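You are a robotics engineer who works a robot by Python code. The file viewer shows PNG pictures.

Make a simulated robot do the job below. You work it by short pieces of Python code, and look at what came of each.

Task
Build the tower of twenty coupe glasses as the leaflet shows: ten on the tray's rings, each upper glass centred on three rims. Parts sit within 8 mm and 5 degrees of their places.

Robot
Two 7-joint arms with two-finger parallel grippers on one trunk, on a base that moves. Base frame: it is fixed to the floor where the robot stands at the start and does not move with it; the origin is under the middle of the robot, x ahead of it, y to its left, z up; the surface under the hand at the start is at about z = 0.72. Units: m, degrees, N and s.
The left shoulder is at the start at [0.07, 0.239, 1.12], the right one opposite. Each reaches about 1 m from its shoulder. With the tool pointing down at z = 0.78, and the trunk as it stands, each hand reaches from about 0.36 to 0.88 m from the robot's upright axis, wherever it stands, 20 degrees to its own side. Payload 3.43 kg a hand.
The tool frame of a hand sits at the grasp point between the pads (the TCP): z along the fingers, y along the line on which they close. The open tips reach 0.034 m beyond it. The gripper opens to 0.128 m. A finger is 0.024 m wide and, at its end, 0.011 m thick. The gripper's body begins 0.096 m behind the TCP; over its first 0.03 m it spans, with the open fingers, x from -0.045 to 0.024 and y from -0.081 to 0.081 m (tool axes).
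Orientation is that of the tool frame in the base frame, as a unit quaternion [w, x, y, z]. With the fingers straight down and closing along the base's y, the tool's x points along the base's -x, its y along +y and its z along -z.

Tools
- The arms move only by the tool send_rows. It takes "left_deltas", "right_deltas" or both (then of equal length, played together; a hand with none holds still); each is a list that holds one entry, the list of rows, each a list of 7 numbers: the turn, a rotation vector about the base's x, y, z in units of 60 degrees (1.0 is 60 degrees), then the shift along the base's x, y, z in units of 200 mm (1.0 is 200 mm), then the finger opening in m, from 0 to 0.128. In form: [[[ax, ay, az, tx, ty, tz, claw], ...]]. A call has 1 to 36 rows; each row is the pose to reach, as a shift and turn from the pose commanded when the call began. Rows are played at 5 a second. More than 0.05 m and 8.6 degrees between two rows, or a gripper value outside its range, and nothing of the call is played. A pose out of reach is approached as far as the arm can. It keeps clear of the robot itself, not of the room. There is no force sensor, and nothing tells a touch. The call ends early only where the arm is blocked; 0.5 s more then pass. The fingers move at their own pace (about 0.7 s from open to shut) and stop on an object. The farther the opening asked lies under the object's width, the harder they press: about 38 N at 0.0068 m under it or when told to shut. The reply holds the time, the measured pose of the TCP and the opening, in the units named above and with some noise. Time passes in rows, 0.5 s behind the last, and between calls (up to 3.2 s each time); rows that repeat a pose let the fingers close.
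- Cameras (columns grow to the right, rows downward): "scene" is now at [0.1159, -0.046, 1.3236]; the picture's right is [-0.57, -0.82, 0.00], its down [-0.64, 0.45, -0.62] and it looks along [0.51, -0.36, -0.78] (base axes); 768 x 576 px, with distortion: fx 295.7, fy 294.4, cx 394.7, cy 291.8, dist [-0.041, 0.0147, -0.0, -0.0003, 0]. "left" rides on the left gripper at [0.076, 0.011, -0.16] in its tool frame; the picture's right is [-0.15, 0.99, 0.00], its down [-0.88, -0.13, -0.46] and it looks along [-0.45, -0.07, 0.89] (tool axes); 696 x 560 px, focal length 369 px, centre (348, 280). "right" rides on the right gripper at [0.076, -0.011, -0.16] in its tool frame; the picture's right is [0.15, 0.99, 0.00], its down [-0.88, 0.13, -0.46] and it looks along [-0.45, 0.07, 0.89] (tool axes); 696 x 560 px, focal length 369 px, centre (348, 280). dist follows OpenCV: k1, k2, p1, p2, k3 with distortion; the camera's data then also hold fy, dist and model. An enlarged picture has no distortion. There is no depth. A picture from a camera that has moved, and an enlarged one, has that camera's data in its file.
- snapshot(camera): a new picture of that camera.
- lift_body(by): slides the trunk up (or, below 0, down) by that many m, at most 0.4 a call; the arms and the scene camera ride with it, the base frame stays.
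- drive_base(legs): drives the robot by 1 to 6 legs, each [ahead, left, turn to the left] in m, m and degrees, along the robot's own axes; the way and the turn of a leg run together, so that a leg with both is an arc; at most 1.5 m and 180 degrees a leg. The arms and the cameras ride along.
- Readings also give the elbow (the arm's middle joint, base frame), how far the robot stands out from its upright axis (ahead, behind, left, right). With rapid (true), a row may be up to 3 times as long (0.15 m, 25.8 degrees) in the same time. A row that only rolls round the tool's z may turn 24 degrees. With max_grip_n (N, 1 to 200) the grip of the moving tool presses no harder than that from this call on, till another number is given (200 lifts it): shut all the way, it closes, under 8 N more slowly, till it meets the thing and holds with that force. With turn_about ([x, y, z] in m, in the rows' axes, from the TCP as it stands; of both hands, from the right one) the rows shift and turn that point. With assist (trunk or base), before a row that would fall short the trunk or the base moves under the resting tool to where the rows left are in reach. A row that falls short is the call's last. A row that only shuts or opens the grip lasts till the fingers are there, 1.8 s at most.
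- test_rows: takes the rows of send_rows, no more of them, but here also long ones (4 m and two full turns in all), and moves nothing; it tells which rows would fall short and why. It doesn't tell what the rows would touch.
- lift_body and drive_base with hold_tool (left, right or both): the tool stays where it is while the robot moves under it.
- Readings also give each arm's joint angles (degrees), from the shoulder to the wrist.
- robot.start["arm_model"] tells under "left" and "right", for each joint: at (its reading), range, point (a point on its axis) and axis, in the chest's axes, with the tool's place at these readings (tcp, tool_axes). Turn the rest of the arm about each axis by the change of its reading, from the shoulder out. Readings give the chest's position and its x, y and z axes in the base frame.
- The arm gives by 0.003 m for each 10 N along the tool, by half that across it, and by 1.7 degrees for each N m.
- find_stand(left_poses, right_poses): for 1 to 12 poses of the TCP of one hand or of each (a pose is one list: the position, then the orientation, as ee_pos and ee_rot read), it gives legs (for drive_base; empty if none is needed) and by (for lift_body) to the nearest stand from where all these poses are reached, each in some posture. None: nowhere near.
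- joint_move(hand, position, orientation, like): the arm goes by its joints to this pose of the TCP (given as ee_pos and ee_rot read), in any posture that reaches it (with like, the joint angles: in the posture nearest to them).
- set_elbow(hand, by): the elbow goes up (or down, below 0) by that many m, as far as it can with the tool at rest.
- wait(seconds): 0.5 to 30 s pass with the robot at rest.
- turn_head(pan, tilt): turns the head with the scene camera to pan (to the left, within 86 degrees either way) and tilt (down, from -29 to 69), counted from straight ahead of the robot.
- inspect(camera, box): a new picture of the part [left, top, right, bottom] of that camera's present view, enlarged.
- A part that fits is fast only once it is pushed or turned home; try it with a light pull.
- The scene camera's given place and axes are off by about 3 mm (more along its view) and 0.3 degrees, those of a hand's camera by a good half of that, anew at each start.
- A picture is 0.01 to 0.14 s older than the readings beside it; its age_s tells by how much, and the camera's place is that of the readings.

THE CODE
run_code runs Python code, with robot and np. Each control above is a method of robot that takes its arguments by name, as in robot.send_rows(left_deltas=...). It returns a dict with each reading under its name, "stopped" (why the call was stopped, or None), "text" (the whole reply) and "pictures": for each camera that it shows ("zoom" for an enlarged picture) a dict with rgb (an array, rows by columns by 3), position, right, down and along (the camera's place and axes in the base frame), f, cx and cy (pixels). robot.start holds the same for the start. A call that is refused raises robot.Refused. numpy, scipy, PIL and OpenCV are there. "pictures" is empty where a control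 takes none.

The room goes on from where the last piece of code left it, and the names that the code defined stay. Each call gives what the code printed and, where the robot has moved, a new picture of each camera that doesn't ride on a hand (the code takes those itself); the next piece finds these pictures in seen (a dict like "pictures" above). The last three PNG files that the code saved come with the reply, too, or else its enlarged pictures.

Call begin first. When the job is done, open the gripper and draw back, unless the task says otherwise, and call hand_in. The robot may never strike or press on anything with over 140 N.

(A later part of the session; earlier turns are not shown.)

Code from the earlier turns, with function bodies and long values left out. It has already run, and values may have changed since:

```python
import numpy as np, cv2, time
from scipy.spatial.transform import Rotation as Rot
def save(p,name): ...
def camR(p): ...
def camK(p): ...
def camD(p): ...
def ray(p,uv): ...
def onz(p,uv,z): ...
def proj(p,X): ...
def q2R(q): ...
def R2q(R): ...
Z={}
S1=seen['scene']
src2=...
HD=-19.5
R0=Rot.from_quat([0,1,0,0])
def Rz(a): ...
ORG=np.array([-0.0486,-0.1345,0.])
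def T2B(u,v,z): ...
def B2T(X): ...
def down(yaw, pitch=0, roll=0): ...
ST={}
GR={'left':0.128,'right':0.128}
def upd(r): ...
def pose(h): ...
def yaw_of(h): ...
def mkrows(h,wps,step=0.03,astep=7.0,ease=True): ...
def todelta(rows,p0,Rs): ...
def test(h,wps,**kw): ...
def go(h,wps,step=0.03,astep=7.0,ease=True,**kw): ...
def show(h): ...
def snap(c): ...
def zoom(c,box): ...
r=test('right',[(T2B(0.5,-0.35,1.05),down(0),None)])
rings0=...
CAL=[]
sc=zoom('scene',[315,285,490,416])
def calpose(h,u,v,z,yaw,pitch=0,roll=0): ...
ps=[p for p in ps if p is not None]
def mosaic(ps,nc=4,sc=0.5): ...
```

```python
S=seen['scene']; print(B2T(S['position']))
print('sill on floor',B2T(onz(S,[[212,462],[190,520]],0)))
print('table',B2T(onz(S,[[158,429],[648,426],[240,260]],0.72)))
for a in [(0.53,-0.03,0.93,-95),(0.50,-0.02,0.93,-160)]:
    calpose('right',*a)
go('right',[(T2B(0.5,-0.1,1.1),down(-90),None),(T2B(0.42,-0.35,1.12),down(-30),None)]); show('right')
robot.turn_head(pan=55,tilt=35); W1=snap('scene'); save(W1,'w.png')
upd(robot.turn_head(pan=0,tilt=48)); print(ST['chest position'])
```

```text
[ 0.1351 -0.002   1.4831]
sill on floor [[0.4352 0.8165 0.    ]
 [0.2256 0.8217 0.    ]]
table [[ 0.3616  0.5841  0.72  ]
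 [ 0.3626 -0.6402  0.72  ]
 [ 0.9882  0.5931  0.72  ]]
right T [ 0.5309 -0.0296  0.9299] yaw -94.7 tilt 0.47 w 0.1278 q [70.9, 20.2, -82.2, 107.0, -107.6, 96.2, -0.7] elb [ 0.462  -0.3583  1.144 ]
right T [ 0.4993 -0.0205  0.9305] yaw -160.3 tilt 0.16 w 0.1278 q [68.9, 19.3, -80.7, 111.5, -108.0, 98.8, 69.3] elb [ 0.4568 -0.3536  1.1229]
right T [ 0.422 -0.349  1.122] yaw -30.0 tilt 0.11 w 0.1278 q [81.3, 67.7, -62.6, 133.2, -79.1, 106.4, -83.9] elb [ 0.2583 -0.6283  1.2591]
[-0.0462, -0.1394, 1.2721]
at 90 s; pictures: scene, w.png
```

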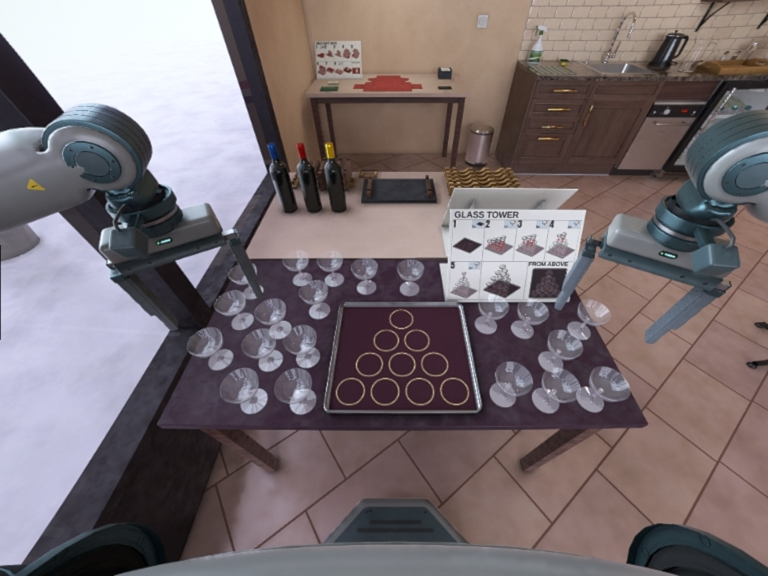

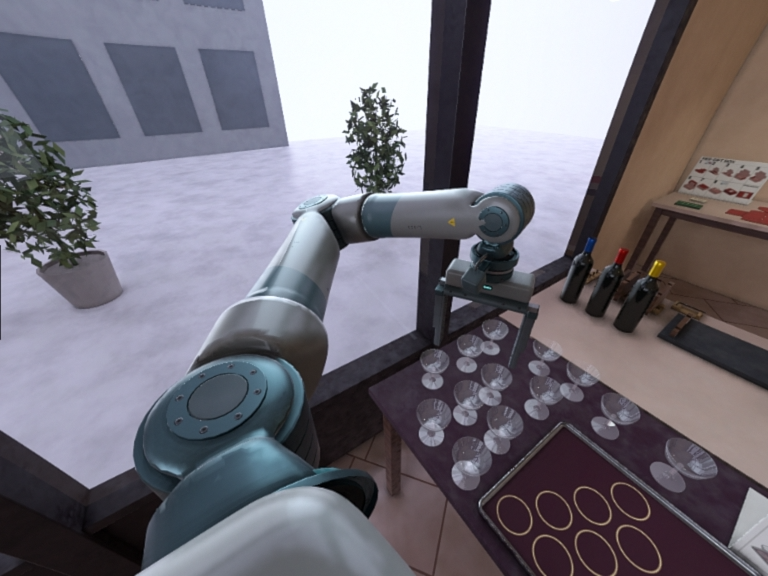

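```python
from scipy.optimize import least_squares
from scipy.ndimage import map_coordinates, gaussian_filter
sc=zoom('scene',[318,290,488,418]); CAL.append(sc)
IJ=[(0,1.5),(0,.5),(0,-.5),(0,-1.5),(1,1),(1,0),(1,-1),(2,.5),(2,-.5),(3,0)]
def ringsT(g):
    u0,v0,z,th,s,r=g
    P=np.array([[(i-1)*s*np.sqrt(3)/2,j*s,0] for i,j in IJ])
    return Rz(th).apply(P)+[u0,v0,z]
def TB(P): return ORG+Rz(HD).apply(P)
CORR={'left':np.zeros(6),'right':np.zeros(6),'scene':np.zeros(6)}
def cor(p,c=None):
    c=CORR[p['cam']] if c is None else c
    M=camR(p); q=dict(p)
    q['position']=np.array(p['position'])+c[:3]@M
    M2=Rot.from_rotvec(c[3:]).as_matrix().T@M
    q['right'],q['down'],q['along']=M2
    return q
def ringpts(p,g):
    a=np.asarray(p['rgb']).astype(float)
    m=(a[...,1]>140)&(a[...,0]>150)&(a[...,1]-a[...,2]>12)&(a[...,0]-a[...,1]<45)
    ys,xs=np.nonzero(m); uv=np.c_[xs,ys].astype(float)
    X=onz(cor(p),uv,g[2]); C=TB(ringsT(g))
    d=np.linalg.norm(X[:,None,:2]-C[None,:,:2],axis=2); k=d.argmin(1); dm=d.min(1)
    ok=np.abs(dm-g[5])<0.009
    return uv[ok],k[ok]
g0=np.array([0.536,-0.0245,0.723,-0.3,0.092,0.036])
OBS=[ringpts(p,g0) for p in CAL]
print([len(o[0]) for o in OBS])
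rs=np.random.RandomState(0)
OBS=[(uv[i],k[i]) for uv,k in OBS for i in [rs.permutation(len(uv))[:900]]]
def res(x,per=False):
    g=x[:6]; C=TB(ringsT(g)); cs={'left':x[6:12],'right':x[12:18],'scene':x[18:24]}; out=[]
    for p,(uv,k) in zip(CAL,OBS):
        X=onz(cor(p,cs[p['cam']]),uv,g[2])
        out.append((np.linalg.norm(X[:,:2]-C[k,:2],axis=1)-g[5])/0.001/np.sqrt(len(uv))*3)
    pri=np.r_[x[6:9]/.002,x[9:12]/.004,x[12:15]/.002,x[15:18]/.004,x[18:21]/.004,x[21:24]/.006]*0.5
    return out if per else np.concatenate(out+[pri])
sol=least_squares(res,np.r_[g0,np.zeros(18)],x_scale=1e-3)
x=sol.x; print(x[:6]); print(x[6:].reshape(3,6))
G=x[:6].copy(); CORR={'left':x[6:12],'right':x[12:18],'scene':x[18:24]}
# per-picture residual shift
C=TB(ringsT(G))
for p,(uv,k) in zip(CAL,OBS):
    X=onz(cor(p),uv,G[2]); 
    f=lambda d:np.linalg.norm(X[:,:2]-C[k,:2]-d,axis=1)-G[5]
    s=least_squares(f,[0,0]); print(p['cam'],np.round(s.x*1000,2),'rms',np.round(np.std(s.fun)*1000,2))
```

```text
[14647, 2917, 3969, 5992, 3717, 2065, 4493, 6290, 5622, 5621, 1000, 4887, 8131, 6783, 5902, 5647, 7319, 7867, 7621, 6714, 14479]
[ 0.5381 -0.0227  0.7272 -0.1832  0.0915  0.0362]
[[-0.0009  0.0027  0.0024  0.0013  0.0008  0.0042]
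 [ 0.0025  0.0041 -0.0017  0.0114 -0.0066 -0.0018]
 [-0.0014 -0.0003  0.0026  0.003  -0.0008  0.0012]]
scene [-0.05 -0.07] rms 0.8
left [-0.36 -0.48] rms 0.8
left [0.04 0.91] rms 0.64
left [0.13 0.87] rms 0.77
left [0.2  0.64] rms 0.72
left [-0.61 -0.13] rms 0.79
left [ 0.22 -1.18] rms 0.73
left [-0.27 -1.16] rms 0.78
left [-0.25 -0.2 ] rms 0.75
left [-0.72  0.23] rms 0.76
left [-0.04  0.7 ] rms 0.86
right [1.1  0.66] rms 0.89
right [ 0.44 -0.37] rms 0.93
right [-0.36  0.14] rms 0.9
right [ 0.72 -0.29] rms 1.03
right [-0.33 -0.62] rms 0.87
right [-0.08  0.23] rms 0.96
right [-0.65 -0.06] rms 0.94
right [0.61 0.24] rms 0.96
right [ 0.13 -0.08] rms 0.88
scene [0.04 0.07] rms 0.79
at 90 s; pictures: 120_zoom.png
```

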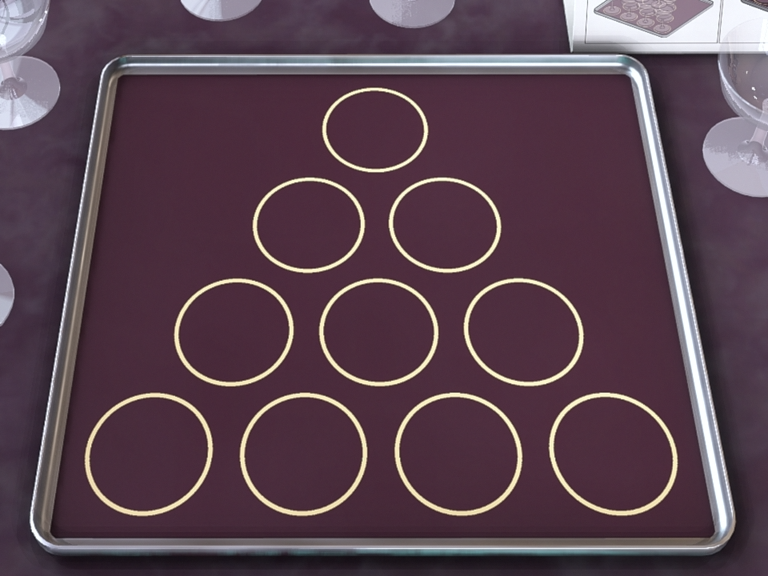

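```python
for n in Z: Z[n]['cam']='scene'
fl=[(255,515),(417,514),(148,382),(313,384),(435,372),(223,258),(346,284),(474,223),(260,165),(419,124),(522,125),(625,149),(765,153)]
fr=[(181,458),(359,482),(545,480),(377,326),(491,200),(257,195),(108,177)]
GL=np.vstack([B2T(onz(cor(Z['L']),fl,0.725)),B2T(onz(cor(Z['R']),fr,0.725))])
for i,g in enumerate(GL):
    d=np.linalg.norm(GL[:,:2]-g[:2],axis=1); o=np.argsort(d)[1:4]
    print(i,g[:2],[(int(j),round(d[j],3),int(np.degrees(np.arctan2(*(GL[j]-g)[1::-1])))) for j in o])
S=snap('scene')
def zoom_at(cam,X,half,base=None):
    b=base if base is not None else snap(cam)
    c=proj(cor(b),X)[0]; H,W=b['rgb'].shape[:2]; hw=half*W/H
    x0=np.clip(c[0]-hw,0,W-2*hw); y0=np.clip(c[1]-half,0,H-2*half)
    return zoom(cam,[x0,y0,x0+2*hw,y0+2*half])
za=zoom_at('scene',T2B(*GL[12,:2],0.78),40,S); save(za,'a.png')
zb=zoom_at('scene',T2B(*GL[13,:2],0.78),45,S); save(zb,'b.png')
print(za['f'],zb['f'])
```

```text
0 [0.4324 0.3639] [(3, np.float64(0.118), -5), (1, np.float64(0.129), -90), (4, np.float64(0.174), -42)]
1 [0.4324 0.2351] [(0, np.float64(0.129), 89), (4, np.float64(0.129), 5), (3, np.float64(0.165), 44)]
2 [0.5526 0.4982] [(5, np.float64(0.138), -7), (3, np.float64(0.147), -91), (0, np.float64(0.18), -131)]
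3 [0.5495 0.3517] [(4, np.float64(0.106), -83), (6, np.float64(0.108), 0), (0, np.float64(0.118), 174)]
4 [0.5608 0.2465] [(3, np.float64(0.106), 96), (1, np.float64(0.129), -174), (6, np.float64(0.143), 47)]
5 [0.6897 0.4807] [(8, np.float64(0.125), 2), (6, np.float64(0.133), -104), (2, np.float64(0.138), 172)]
6 [0.6574 0.3513] [(3, np.float64(0.108), 179), (7, np.float64(0.133), -55), (5, np.float64(0.133), 75)]
7 [0.7323 0.2414] [(6, np.float64(0.133), 124), (10, np.float64(0.145), -11), (9, np.float64(0.168), 30)]
8 [0.815  0.4854] [(5, np.float64(0.125), -177), (9, np.float64(0.169), -68), (6, np.float64(0.207), -139)]
9 [0.8765 0.3278] [(10, np.float64(0.116), -91), (7, np.float64(0.168), -149), (8, np.float64(0.169), 111)]
10 [0.8739 0.2122] [(9, np.float64(0.116), 88), (11, np.float64(0.124), -108), (7, np.float64(0.145), 168)]
11 [0.8355 0.0948] [(10, np.float64(0.124), 71), (12, np.float64(0.152), -92), (7, np.float64(0.179), 125)]
12 [ 0.8282 -0.0574] [(11, np.float64(0.152), 87), (10, np.float64(0.273), 80), (19, np.float64(0.278), -124)]
13 [ 0.4472 -0.286 ] [(14, np.float64(0.11), -98), (16, np.float64(0.187), -59), (19, np.float64(0.225), 0)]
14 [ 0.4307 -0.3949] [(13, np.float64(0.11), 81), (15, np.float64(0.119), -89), (16, np.float64(0.123), -25)]
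15 [ 0.4312 -0.5134] [(14, np.float64(0.119), 90), (16, np.float64(0.128), 30), (17, np.float64(0.226), -15)]
16 [ 0.5416 -0.4477] [(14, np.float64(0.123), 154), (18, np.float64(0.123), 23), (15, np.float64(0.128), -149)]
17 [ 0.6486 -0.5746] [(16, np.float64(0.166), 130), (18, np.float64(0.177), 88), (15, np.float64(0.226), 164)]
18 [ 0.6546 -0.3979] [(19, np.float64(0.112), 80), (16, np.float64(0.123), -156), (17, np.float64(0.177), -91)]
19 [ 0.6726 -0.2877] [(18, np.float64(0.112), -99), (16, np.float64(0.207), -129), (13, np.float64(0.225), 179)]
2113.4 1830.3
at 90 s; pictures: a.png, b.png
```

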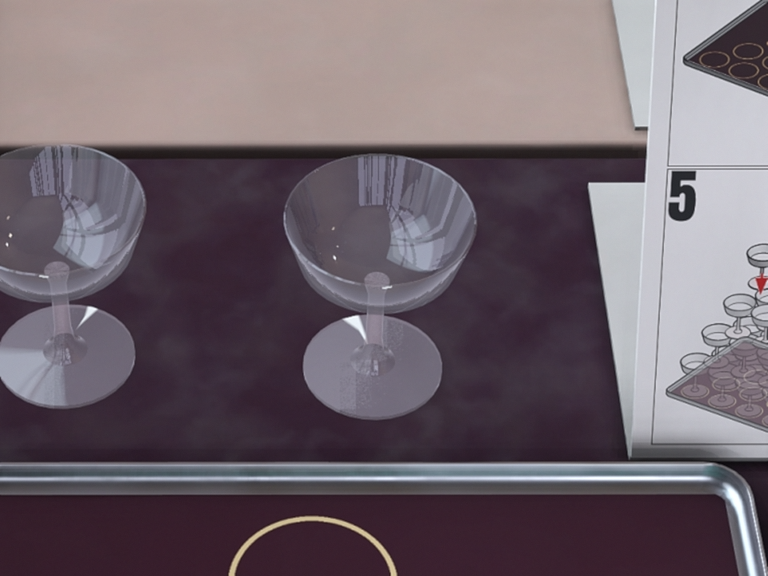

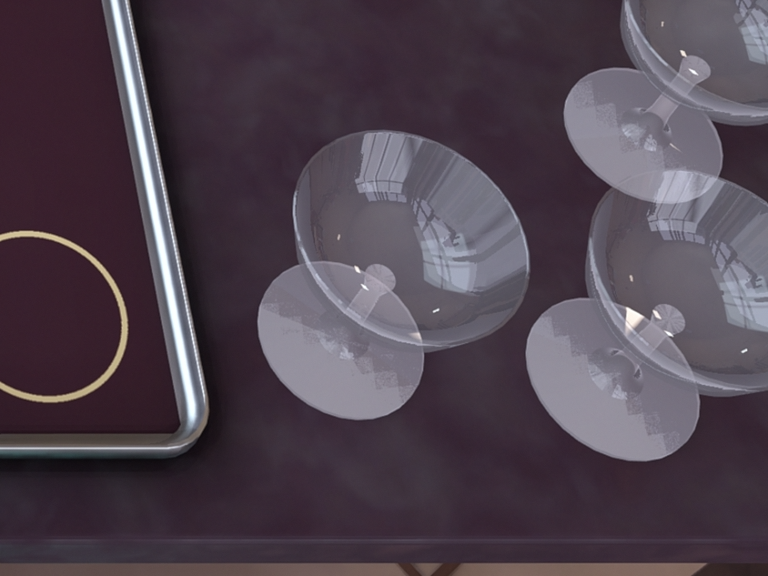

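```python
def fitclick(p,foot,rim,zt):
    F=B2T(onz(cor(p),foot,zt))
    def f(x):
        Rm=B2T(onz(cor(p),rim,zt+x[4]))
        return np.r_[np.linalg.norm(F[:,:2]-x[:2],axis=1)-x[2],np.linalg.norm(Rm[:,:2]-x[:2],axis=1)-x[3]]
    s=least_squares(f,[*F[:,:2].mean(0),0.033,0.044,0.11]); return s.x,s.fun
print(fitclick(za,[(303,368),(442,368),(373,419),(373,313)],[(284,218),(477,220),(380,153),(380,286)],0.724))
print(fitclick(zb,[(258,325),(423,362),(357,419),(322,261)],[(294,205),(529,262),(377,130),(436,346)],0.724))
V=[]
go('right',[(T2B(0.47,-0.20,0.96),down(-70,35),None)]); upd(robot.wait(seconds=0.5)); show('right')
p=snap('right'); V.append(p); save(p,'a.png')
p=zoom_at('right',T2B(*GL[13,:2],0.78),110,p); V.append(p); save(p,'b.png')
```

```text
(array([ 0.8297, -0.0548,  0.0343,  0.0435,  0.0981]), array([-0.0005, -0.0007,  0.0006,  0.0006, -0.0001,  0.0001, -0.    , -0.    ]))
(array([ 0.4485, -0.2866,  0.0339,  0.0435,  0.0979]), array([-0.    , -0.0002,  0.0001,  0.0002, -0.0003, -0.0002,  0.0002,  0.0003]))
right T [ 0.4694 -0.2015  0.9591] yaw -69.6 tilt 35.15 w 0.1278 q [82.6, 26.2, -103.8, 127.5, -110.5, 115.5, -7.6] elb [ 0.4647 -0.404   1.2153]
at 94 s; pictures: scene, a.png, b.png
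```

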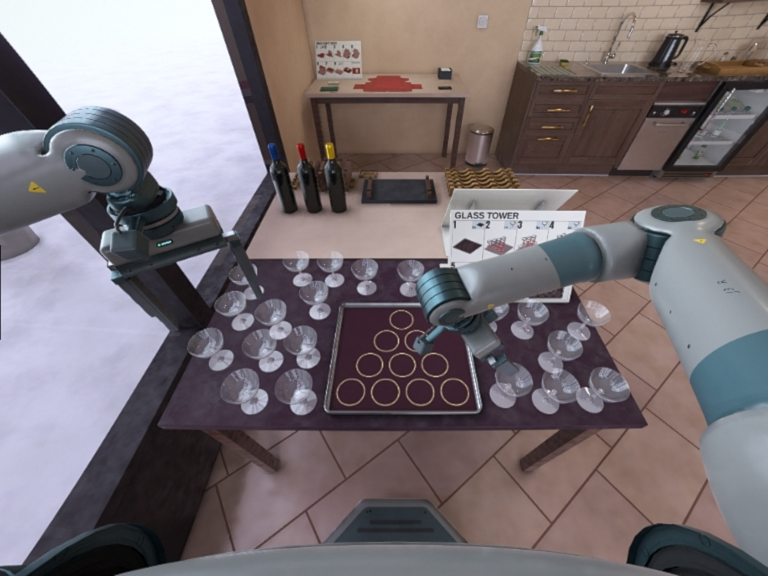

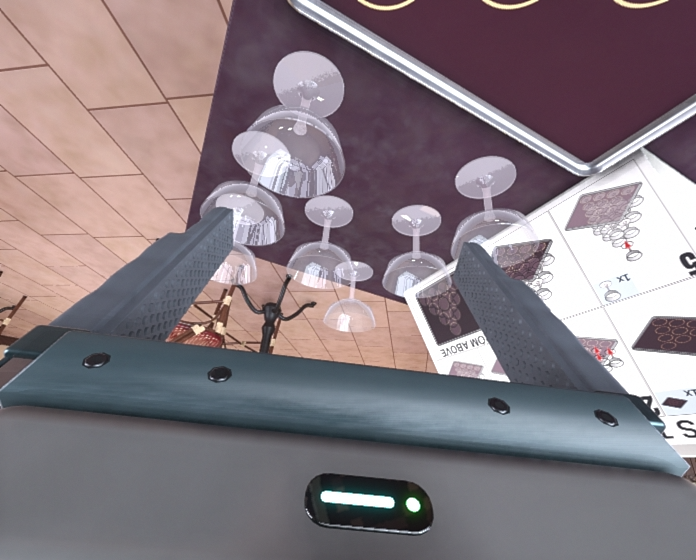

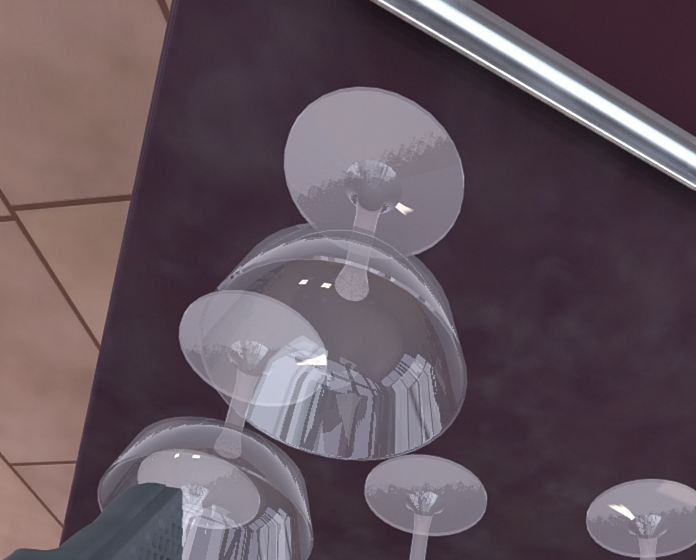

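```python
src3='''
from scipy.optimize import minimize
TH=np.linspace(0,2*np.pi,120,endpoint=False)
def circ(c,r,tilt=(0,0)):
    P=np.c_[r*np.cos(TH),r*np.sin(TH),0*TH]
    P[:,2]=-(P[:,0]*tilt[0]+P[:,1]*tilt[1])
    return TB(P+np.asarray(c,float))
def grads(p,s=1.0):
    key='g%.1f'%s
    if key not in p:
        a=np.asarray(p['rgb']).astype(np.float32).mean(2)
        p[key]=(gaussian_filter(a,s,order=(0,1)).astype(np.float32),gaussian_filter(a,s,order=(1,0)).astype(np.float32))
    return p[key]
def escore(p,q,X,s=1.0,cap=5.0):
    uv=proj(q,X); t=np.roll(uv,-1,0)-np.roll(uv,1,0); t/=np.linalg.norm(t,axis=1,keepdims=True)
    gx,gy=grads(p,s); co=[uv[:,1],uv[:,0]]
    a=map_coordinates(gx,co,order=1,cval=0); b=map_coordinates(gy,co,order=1,cval=0)
    gn=np.abs(a*t[:,1]-b*t[:,0]); gt=np.abs(a*t[:,0]+b*t[:,1])
    v=np.maximum(gn-gt,0)
    return np.mean(v/(v+cap/s))
RR,RF,HH,FE=0.0435,0.034,0.100,0.0015
def gscore(ps,qs,c,s=1.0,rim=1,foot=1,tilt=(0,0)):
    # c: foot-bottom centre in T
    tot=0; c=np.asarray(c,float)
    for p,q in zip(ps,qs):
        if rim: tot+=rim*escore(p,q,circ(c+[tilt[0]*HH,tilt[1]*HH,HH],RR,tilt),s)
        if foot: tot+=foot*escore(p,q,circ(c+[0,0,FE],RF,tilt),s)
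    return tot/len(ps)/(rim+foot)
def gfit(ps,c0,rng=0.006,rim=1,foot=1,freez=False,st=0.001):
    qs=[cor(p) for p in ps]; c0=np.array(c0,float); best=(-1,None)
    ds=np.arange(-rng,rng+1e-9,st)
    for dz in (np.arange(-0.006,0.0061,0.002) if freez else [0]):
      for du in ds:
        for dv in ds:
            c=c0+[du,dv,dz]; s=gscore(ps,qs,c,2.0,rim,foot)
            if s>best[0]: best=(s,c)
    n=3 if freez else 2; c1=best[1]
    f=lambda d:-gscore(ps,qs,c1+np.r_[d,np.zeros(3-n)]*1e-3,1.2,rim,foot)
    o=minimize(f,np.zeros(n),method='Nelder-Mead',options=dict(initial_simplex=np.vstack([np.zeros(n),np.eye(n)*0.6]),xatol=0.03,fatol=1e-4))
    return c1+np.r_[o.x,np.zeros(3-n)]*1e-3,-o.fun
def overlay(p,cs,col=(0,255,0),a=None):
    a=np.array(p['rgb']).copy() if a is None else a; q=cor(p)
    for c in cs:
        c=np.asarray(c,float)
        for X in (circ(c+[0,0,HH],RR),circ(c+[0,0,FE],RF)):
            if ((X-q['position'])@q['along']).min()<0.02: continue
            for u,v in proj(q,X)[::3]:
                if 0<=u<a.shape[1] and 0<=v<a.shape[0]: cv2.circle(a,(int(round(u)),int(round(v))),1,col,-1)
    return a
'''
open('h3.py','w').write(src3); exec(src3)
ps=[zb,V[1]]; qs=[cor(p) for p in ps]
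def f(x,s):
    x=x*1e-3; t=0
    for p,q in zip(ps,qs):
        t+=escore(p,q,circ([x[0],x[1],x[2]],x[4]),s)+escore(p,q,circ([x[0],x[1],x[3]],x[5]),s)
    return -t/4
xx=np.array([448.5,-286.6,724,822,34,43.5])
for s in (4.,2.,1.2):
    o=minimize(f,xx,args=(s,),method='Nelder-Mead',options=dict(initial_simplex=np.vstack([xx,xx+np.eye(6)*s/2]),maxfev=3000)); xx=o.x; print(xx,o.fun)
RF,RR=xx[4]/1e3,xx[5]/1e3; HH=(xx[3]-xx[2])/1e3+FE; ZT=xx[2]/1e3-FE
c=[xx[0]/1e3,xx[1]/1e3,ZT]
save(overlay(zb,[c]),'a.png'); save(overlay(V[1],[c]),'b.png')
```

```text
[ 448.8765 -286.6761  723.324   819.9978   34.1245   44.3082] -0.715163015324666
[ 448.8642 -286.5994  723.2713  820.5996   34.1236   44.1155] -0.7126399265047647
[ 448.8475 -286.6045  723.2717  821.1621   34.1069   43.9186] -0.6887991029860927
at 94 s; pictures: a.png, b.png
```

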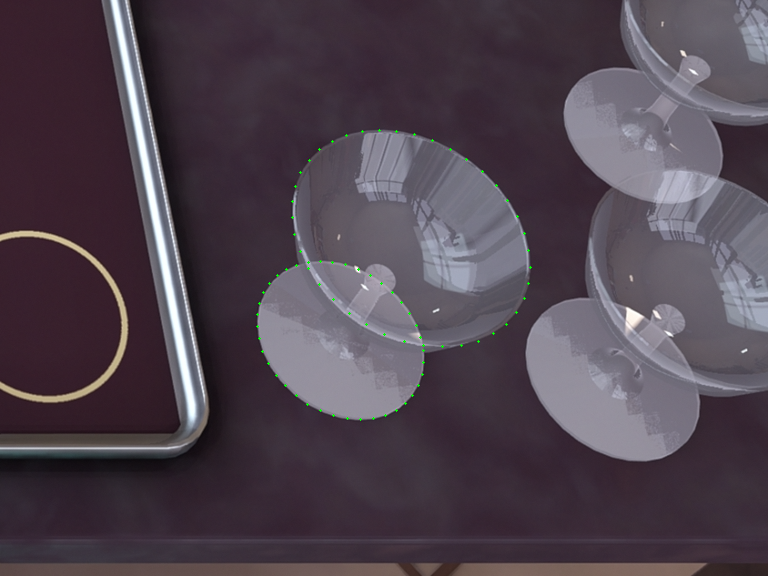

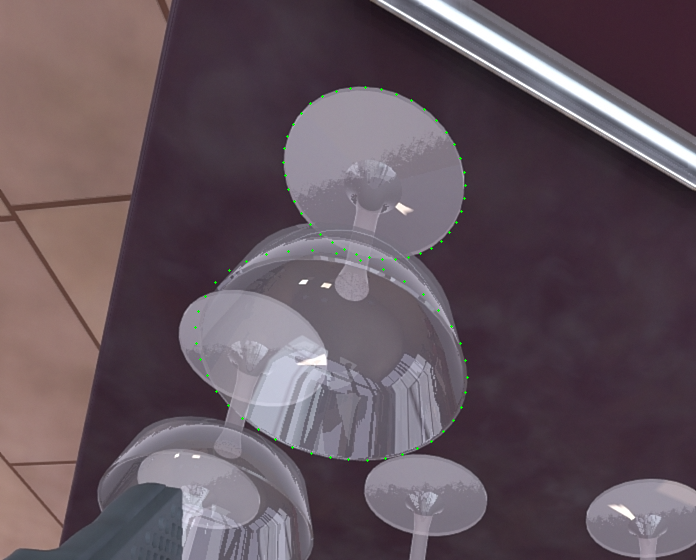

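```python
RR,RF,HH,FE,ZT=0.0436,0.0341,0.1003,0.0015,0.7218
go('right',[(T2B(0.42,-0.30,1.10),down(-30),None),(T2B(0.36,-0.45,1.12),down(-30),None)])
go('left',[(T2B(0.36,0.42,1.14),down(30),None)]); show('left'); show('right')
S=snap('scene'); ims=[]; GP=[]
for i,g in enumerate(GL):
    z=zoom_at('scene',T2B(*g[:2],0.775),48,S)
    c,s=gfit([z],[*g[:2],ZT]); GP.append(c); print(i,c,round(s,2),np.round((c-g)[:2]*1e3,1))
    ims.append(overlay(z,[c])[:,96:672])
GP=np.array(GP)
save(mosaic(ims,5,0.5),'m.png')
P=lambda u,v,z,y:[*map(float,T2B(u,v,z)),*R2q(down(y))]
r=robot.find_stand(left_poses=[P(*GP[i,:2],0.836,0) for i in (8,9,10,11,0,1)]+[P(0.459,0.02,0.84,0),P(0.697,-0.023,0.84,0)],right_poses=[P(*GP[i,:2],0.836,0) for i in (12,13,14,17)]); print(r['text'])
```

```text
left T [0.3579 0.4187 1.141 ] yaw 29.9 tilt 0.32 w 0.1281 q [88.0, 85.3, -66.7, 136.5, -74.2, 104.3, -96.7] elb [0.1341 0.6585 1.2839]
right T [ 0.36   -0.4494  1.1198] yaw -29.9 tilt 0.23 w 0.1278 q [106.6, 88.3, -90.7, 135.1, -78.1, 100.9, -102.2] elb [ 0.1121 -0.668   1.286 ]
0 [0.4335 0.3644 0.7218] 0.7 [1.  0.4]
1 [0.4335 0.2361 0.7218] 0.74 [1.1 1. ]
2 [0.5543 0.499  0.7218] 0.71 [1.7 0.8]
3 [0.5512 0.3526 0.7218] 0.64 [1.7 0.9]
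4 [0.5624 0.247  0.7218] 0.69 [1.7 0.5]
5 [0.6921 0.4824 0.7218] 0.73 [2.4 1.7]
6 [0.6588 0.3524 0.7218] 0.7 [1.4 1.1]
7 [0.7339 0.2416 0.7218] 0.67 [1.6 0.2]
8 [0.818  0.4875 0.7218] 0.72 [3.1 2.2]
9 [0.8789 0.3283 0.7218] 0.63 [2.4 0.6]
10 [0.8761 0.2128 0.7218] 0.64 [2.2 0.6]
11 [0.8383 0.0949 0.7218] 0.73 [2.8 0.1]
12 [ 0.8304 -0.0547  0.7218] 0.75 [2.2 2.7]
13 [ 0.4488 -0.2865  0.7218] 0.72 [ 1.5 -0.5]
14 [ 0.4319 -0.3952  0.7218] 0.63 [ 1.2 -0.3]
15 [ 0.4323 -0.5138  0.7218] 0.68 [ 1.1 -0.4]
16 [ 0.5438 -0.4487  0.7218] 0.66 [ 2.1 -1. ]
17 [ 0.6504 -0.5759  0.7218] 0.66 [ 1.8 -1.3]
18 [ 0.6564 -0.3989  0.7218] 0.66 [ 1.8 -1. ]
19 [ 0.675  -0.2886  0.7218] 0.64 [ 2.4 -0.9]
legs: [[0.3, 0.075, 0.0]]
by: 0.1
at 101 s; pictures: scene, m.png
```

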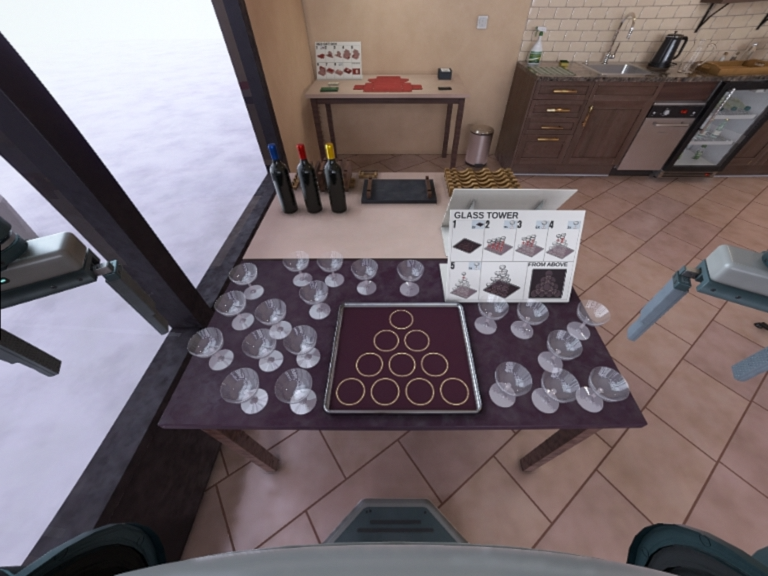

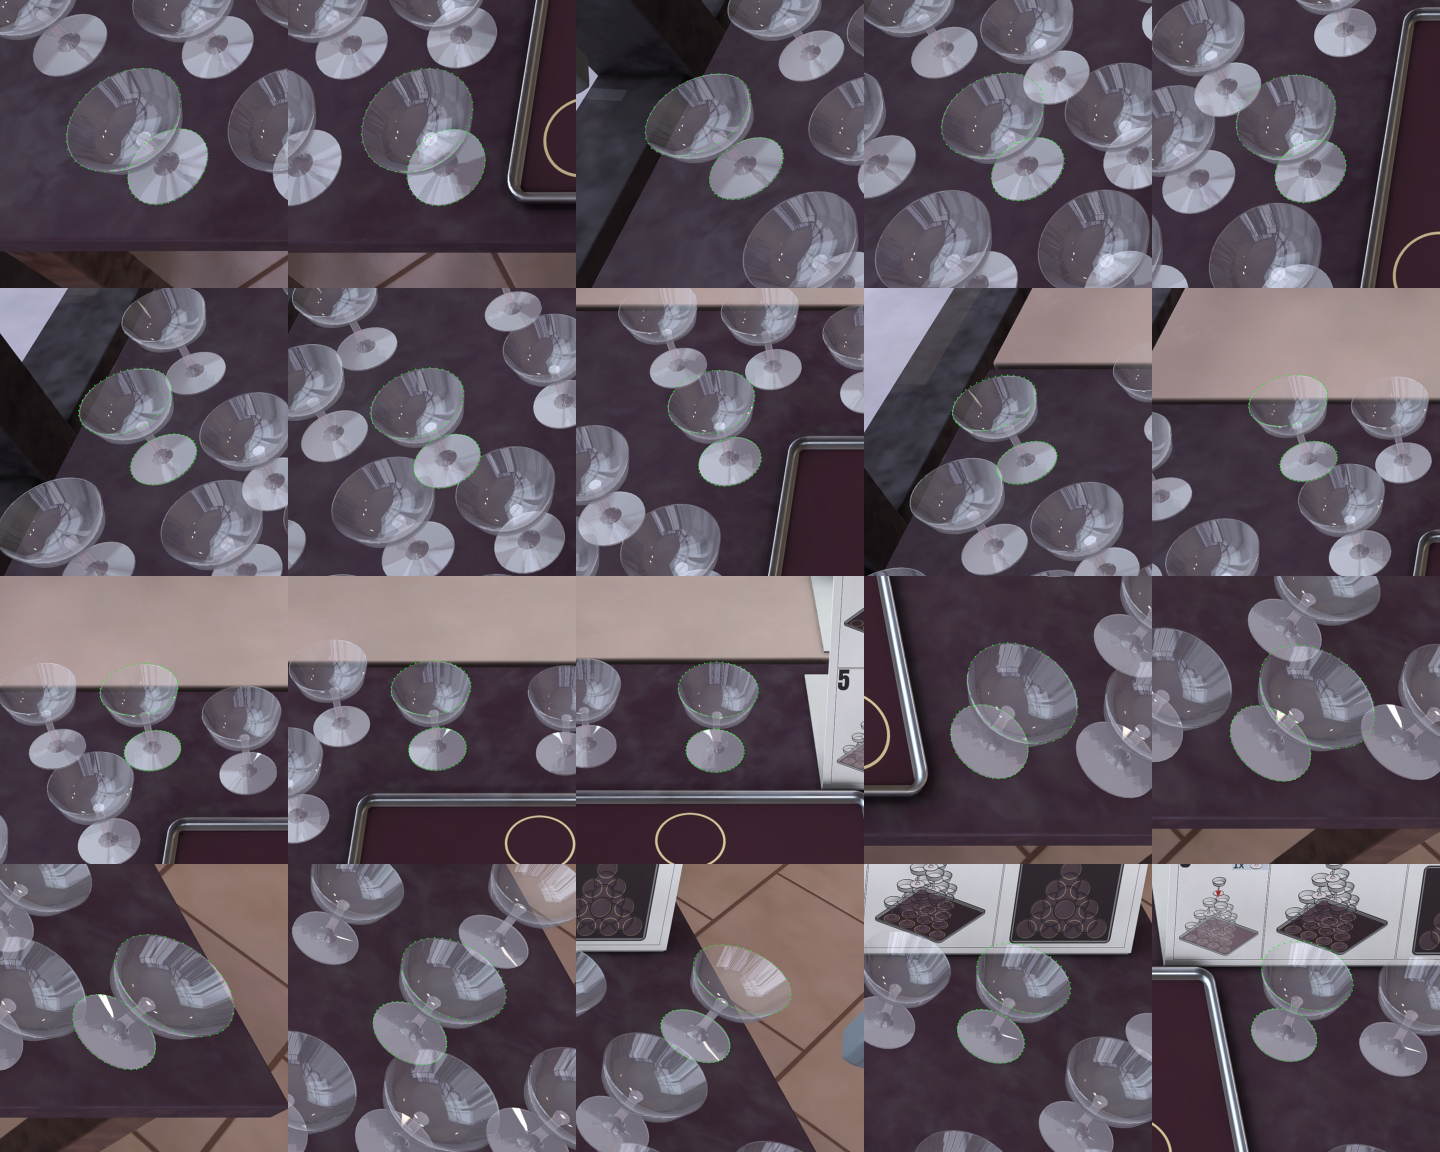

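```python
def tri(obs):
    A=np.zeros((3,3)); b=np.zeros(3)
    for p,uv in obs:
        q=cor(p); d=ray(q,[uv])[0]; M=np.eye(3)-np.outer(d,d); A+=M; b+=M@q['position']
    return B2T(np.linalg.solve(A,b))
S0=dict(robot.start['pictures']['scene']); S0['cam']='scene'; S1['cam']='scene'
print('top-left',tri([(S0,(428,126)),(S1,(451,202)),(S,(451,210))]))
print('bottom',B2T(onz(cor(S),[(445,301),(571,302),(440,264)],0.725)))
print('top',B2T(onz(cor(S),[(451,210),(586,210)],0.95)))
print('2nd board top-left',tri([(S0,(424,107)),(S1,(454,180)),(S,(454,189))]))
r=upd(robot.drive_base(legs=[[0.09,0,0]])); print(r['text'])
r=upd(robot.lift_body(by=-0.07)); show('left'); show('right'); print(ST['chest position'])
for i in (8,9,10,11,12,0,1):
    for z in (0.836,0.96):
        print(i,z,test('left',[(T2B(*GP[i,:2],z),down(0),None)])['text'][:200])
for i in (12,13,14,15,17):
    print(i,test('right',[(T2B(*GP[i,:2],0.836),down(-30),None)])['text'][:200])
```

```text
top-left [ 0.917  -0.1745  0.9819]
bottom [[ 0.773  -0.1719  0.725 ]
 [ 0.7661 -0.5991  0.725 ]
 [ 0.9563 -0.1746  0.725 ]]
top [[ 0.9708 -0.187   0.95  ]
 [ 0.9746 -0.6355  0.95  ]]
2nd board top-left [ 1.0253 -0.1981  0.9929]
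clock: 102.6
left_ee_pos: [0.5106, 0.1115, 1.1423]
left_ee_rot: [-0.001, -0.092, 0.996, -0.003]
left_gripper_width: 0.1281
left_joint angles: [88.0, 85.2, -66.7, 136.7, -74.2, 104.3, -96.5]
left_elbow: [0.3862, 0.4103, 1.2841]
right_ee_pos: [0.2245, -0.7055, 1.1202]
right_ee_rot: [-0.001, 0.418, 0.909, 0.0]
right_gripper_width: 0.1278
right_joint angles: [106.7, 88.4, -90.6, 135.1, -78.1, 101.0, -102.2]
right_elbow: [-0.0792, -0.8349, 1.2842]
trunk travel left (down, up): [-0.755, 0.185]
robot x, y, heading: [0.0345, -0.1692, -19.4]
stands out: [0.414, 0.299, 0.739, 0.741]
chest position: [0.0361, -0.1694, 1.2731]
chest axes: [[0.9426, -0.3339, -0.001], [0.3339, 0.9426, 0.0001], [0.0009, -0.0004, 1.0]]
head pan, tilt: [0.0, 48.0]
left T [0.4464 0.4168 1.0722] yaw 30.1 tilt 0.36 w 0.1281 q [88.3, 85.2, -66.8, 136.6, -74.1, 104.3, -96.5] elb [0.2265 0.6607 1.2158]
right T [ 0.4485 -0.4485  1.0505] yaw -29.9 tilt 0.23 w 0.1278 q [108.1, 88.3, -92.0, 135.1, -78.0, 101.0, -102.3] elb [ 0.2039 -0.6717  1.217 ]
[0.0371, -0.1668, 1.2036]
8 0.836 every row is in reach
8 0.96 every row is in reach
9 0.836 every row is in reach
9 0.96 every row is in reach
10 0.836 every row is in reach
10 0.96 every row is in reach
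11 0.836 every row is in reach
11 0.96 every row is in reach
12 0.836 every row is in reach
12 0.96 every row is in reach
0 0.836 every row is in reach
0 0.96 left hand would fall short: row 6, 7 (row 6: joint 4 at its end (1 is at the shoulder); short by 0.017 m and 4.0 degrees; the last pose is in reach with the trunk moved by -0.1 m; with assist the robo
1 0.836 left hand would fall short: row 5, 6, 7, 8, 9, 10, 11, 12 (row 5: joint 4 at its end (1 is at the shoulder); short by 0.029 m and 3.0 degrees; the last pose is in reach with the trunk moved by 0.05 m;
1 0.96 left hand would fall short: row 5, 6, 7, 8, 9, 10 (row 5: joint 4 at its end (1 is at the shoulder); short by 0.03 m and 4.0 degrees; the last pose is in reach with the trunk moved by 0.15 m; with ass
12 every row is in reach
13 every row is in reach
14 every row is in reach
15 every row is in reach
17 every row is in reach
at 104 s; pictures: scene
```

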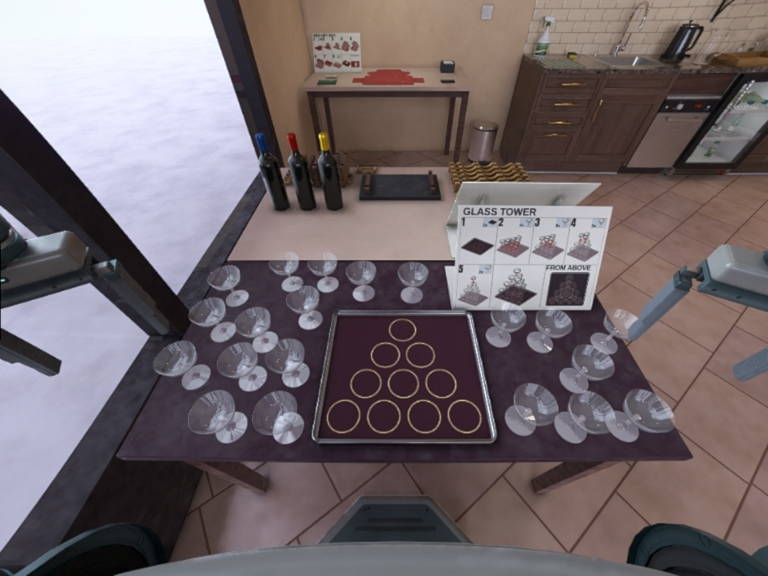

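```python
src4='''
def ringshift(p,which=None):
    uv,k=ringpts(p,G)
    if which is not None:
        m=np.isin(k,which); uv,k=uv[m],k[m]
    X=B2T(onz(cor(p),uv,G[2])); C=ringsT(G)
    s=least_squares(lambda d:np.linalg.norm(X[:,:2]-C[k,:2]-d,axis=1)-G[5],[0,0],loss='soft_l1',f_scale=0.001)
    return s.x,len(uv)
def settle(h,p,R,tol=0.0004,n=3,verbose=False):
    for i in range(n):
        pc,Rc=pose(h); e=np.linalg.norm(pc-p); ea=np.degrees((Rc*R.inv()).magnitude())
        if verbose: print('  settle',np.round(Rz(-HD).apply(pc-p)*1e3,1),round(ea,2))
        if e<tol and ea<0.4: break
        go(h,[(p,R,None),(p,R,None)])
def hview(h,X,half=130):
    b=snap(h); return zoom_at(h,X,half,b)
'''
open('h4.py','w').write(src4); exec(src4)
S=snap('scene'); z=zoom('scene',[305,300,505,450]); print('ring shift',ringshift(z))
RINGS=ringsT(G); print(RINGS)
h='left'; g=GP[12].copy(); R=down(0)
go(h,[(T2B(0.60,0.25,1.0),down(10),0.11),(T2B(*g[:2],0.96),R,0.11)])
go(h,[(T2B(*g[:2],0.886),R,0.11)],step=0.02)
settle(h,T2B(*g[:2],0.886),R,verbose=True); show(h)
b=snap(h); z=zoom_at(h,T2B(*g[:2],0.80),130,b)
c,s=gfit([z],g); print(c,s,(c-g)*1e3)
c2,s=gfit([z],g,freez=True,rng=0.003); print(c2,s)
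save(b,'a.png'); save(overlay(z,[c]),'b.png')
```

```text
ring shift (array([0.0005, 0.0001]), 14610)
[[ 0.4592  0.1149  0.7272]
 [ 0.4589  0.0233  0.7272]
 [ 0.4587 -0.0682  0.7272]
 [ 0.4584 -0.1598  0.7272]
 [ 0.5384  0.0688  0.7272]
 [ 0.5381 -0.0227  0.7272]
 [ 0.5378 -0.1142  0.7272]
 [ 0.6175  0.0228  0.7272]
 [ 0.6172 -0.0687  0.7272]
 [ 0.6966 -0.0232  0.7272]]
  settle [ 2.1 -1.9  0.1] 0.44
  settle [-2.   0.6  0.7] 0.2
  settle [ 0.6  0.7 -1.2] 0.23
left T [ 0.8308 -0.0539  0.8859] yaw -0.2 tilt 0.11 w 0.1098 q [80.6, -3.2, -83.8, 45.9, -101.6, 87.9, -131.4] elb [0.5761 0.1799 1.142 ]
[ 0.8326 -0.0557  0.7218] 0.7361343128289202 [ 2.2145 -0.9481  0.    ]
[ 0.833  -0.0557  0.7202] 0.7739205239263821
at 114 s; pictures: scene, a.png, b.png
```

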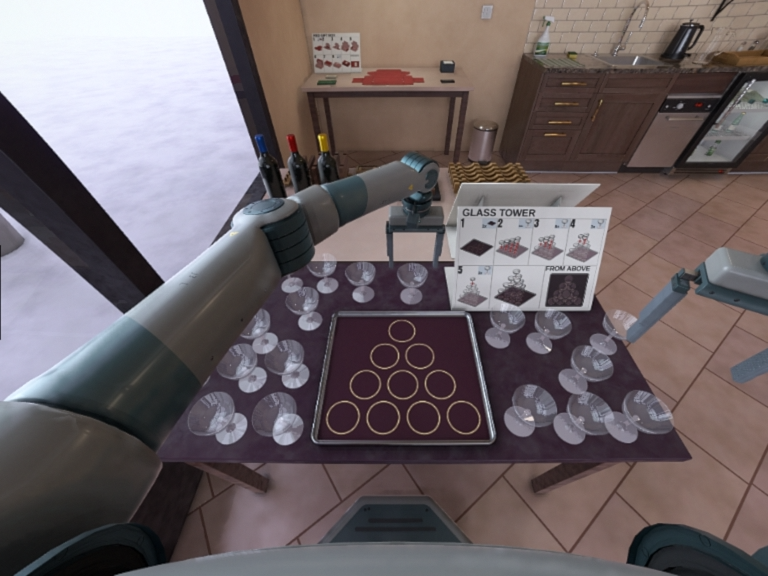

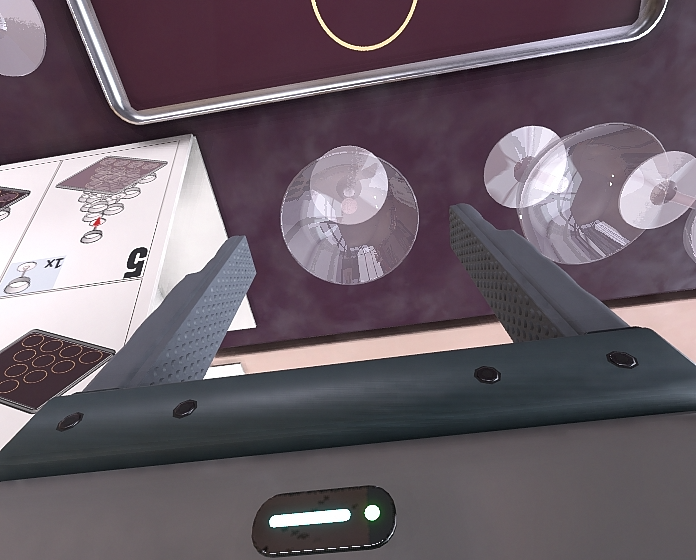

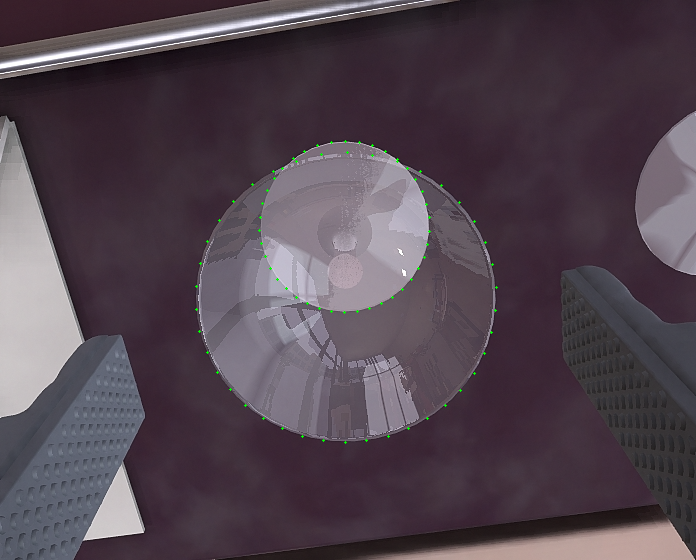

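```python
def pr(t): print(t,np.round(B2T(pose('left')[0])*1e3,1),np.round(B2T(ST['chest position'])*1e3,1),ST['left_ee_rot'],ST['clock'])
def seeglass():
    z=hview('left',T2B(*g[:2],0.80)); c,s=gfit([z],c0,rng=0.003); print('    glass',np.round(c*1e3,1),'rel',np.round((c-B2T(pose('left')[0]))*1e3,1))
c0=c.copy()
pr('now')
for i in range(2): upd(robot.wait(seconds=0.5)); pr('wait')
seeglass()
def nudge(h,d,n=2,claw=None):
    d=Rz(HD).apply(d); return upd(robot.send_rows(**{h+'_deltas':[[[0,0,0,*map(float,d/0.2),GR[h] if claw is None else claw]]*n]}))
for d in ([0,0,0],[0,0,0],[0.002,0,0],[0,0,0],[0,-0.002,0],[0,0,0.002],[-0.002,0,0],[0,0.002,0],[0,0,-0.002]):
    nudge('left',np.array(d,float)); pr(str(d)); upd(robot.wait(seconds=0.7)); pr('   wait'); seeglass()
```

```text
now [830.8 -53.9 885.9] [  94.9   -6.7 1209.1] [0.001, 0.171, 0.985, 0.0] 113.8
wait [830.8 -54.  886. ] [  94.9   -6.7 1209.1] [0.001, 0.171, 0.985, 0.0] 114.3
wait [830.7 -54.1 886. ] [  94.9   -6.7 1209.1] [0.001, 0.171, 0.985, 0.0] 114.8
    glass [832.5 -55.7 721.8] rel [   1.8   -1.6 -164.2]
[0, 0, 0] [830.7 -54.1 886. ] [  94.9   -6.7 1209.1] [0.001, 0.171, 0.985, 0.0] 115.2
   wait [830.7 -54.  886. ] [  94.9   -6.7 1209.1] [0.001, 0.171, 0.985, 0.0] 115.9
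    glass [832.5 -55.6 721.8] rel [   1.8   -1.6 -164.2]
[0, 0, 0] [830.7 -54.  886. ] [  94.9   -6.7 1209.1] [0.001, 0.171, 0.985, 0.0] 116.4
   wait [830.7 -54.  886. ] [  94.9   -6.7 1209.1] [0.001, 0.171, 0.985, 0.0] 117.1
    glass [832.5 -55.6 721.8] rel [   1.8   -1.6 -164.2]
[0.002, 0, 0] [833.6 -54.7 886.2] [  94.9   -6.8 1209.1] [0.0, 0.171, 0.985, 0.0] 117.7
   wait [833.8 -54.6 886.3] [  94.9   -6.8 1209.1] [0.001, 0.171, 0.985, 0.0] 118.4
    glass [832.6 -54.3 721.8] rel [  -1.1    0.3 -164.5]
[0, 0, 0] [833.7 -54.5 886.3] [  94.9   -6.8 1209.1] [0.001, 0.171, 0.985, 0.0] 118.8
   wait [833.7 -54.5 886.2] [  94.9   -6.8 1209.1] [0.001, 0.171, 0.985, 0.0] 119.5
    glass [832.7 -54.3 721.8] rel [  -1.1    0.2 -164.4]
[0, -0.002, 0] [833.4 -57.9 885.8] [  94.9   -6.8 1209.1] [0.001, 0.171, 0.985, 0.0] 120.4
   wait [833.7 -57.9 886. ] [  94.9   -6.8 1209.1] [0.001, 0.171, 0.985, 0.0] 121.1
    glass [833.  -53.8 721.8] rel [  -0.6    4.2 -164.2]
[0, 0, 0.002] [832.6 -57.1 887.6] [  94.9   -6.7 1209.1] [0.001, 0.171, 0.985, 0.0] 121.6
   wait [832.3 -57.4 887.3] [  94.9   -6.8 1209.1] [0.001, 0.171, 0.985, 0.0] 122.3
    glass [832.7 -55.7 721.8] rel [   0.4    1.7 -165.5]
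[-0.002, 0, 0] [830.7 -57.  886.8] [  94.9   -6.7 1209.1] [0.001, 0.171, 0.985, 0.0] 122.9
   wait [830.5 -57.1 886.7] [  94.9   -6.7 1209.1] [0.001, 0.171, 0.985, 0.0] 123.6
    glass [833.7 -54.4 721.8] rel [   3.2    2.6 -164.9]
[0, 0.002, 0] [830.8 -55.3 887.7] [  94.9   -6.8 1209.1] [0.001, 0.171, 0.985, 0.0] 124.5
   wait [830.6 -55.3 888. ] [  94.9   -6.7 1209.1] [0.001, 0.171, 0.985, 0.0] 125.2
    glass [833.4 -53.5 721.8] rel [   2.8    1.8 -166.2]
[0, 0, -0.002] [830.1 -55.8 886.9] [  94.9   -6.8 1209.1] [0.001, 0.171, 0.985, 0.0] 125.6
   wait [830.  -55.8 886.5] [  94.9   -6.7 1209.1] [0.001, 0.171, 0.985, 0.0] 126.3
    glass [834.3 -55.  721.8] rel [   4.3    0.8 -164.7]
at 126 s; pictures: scene, 217_zoom.png, 221_zoom.png, 225_zoom.png
```

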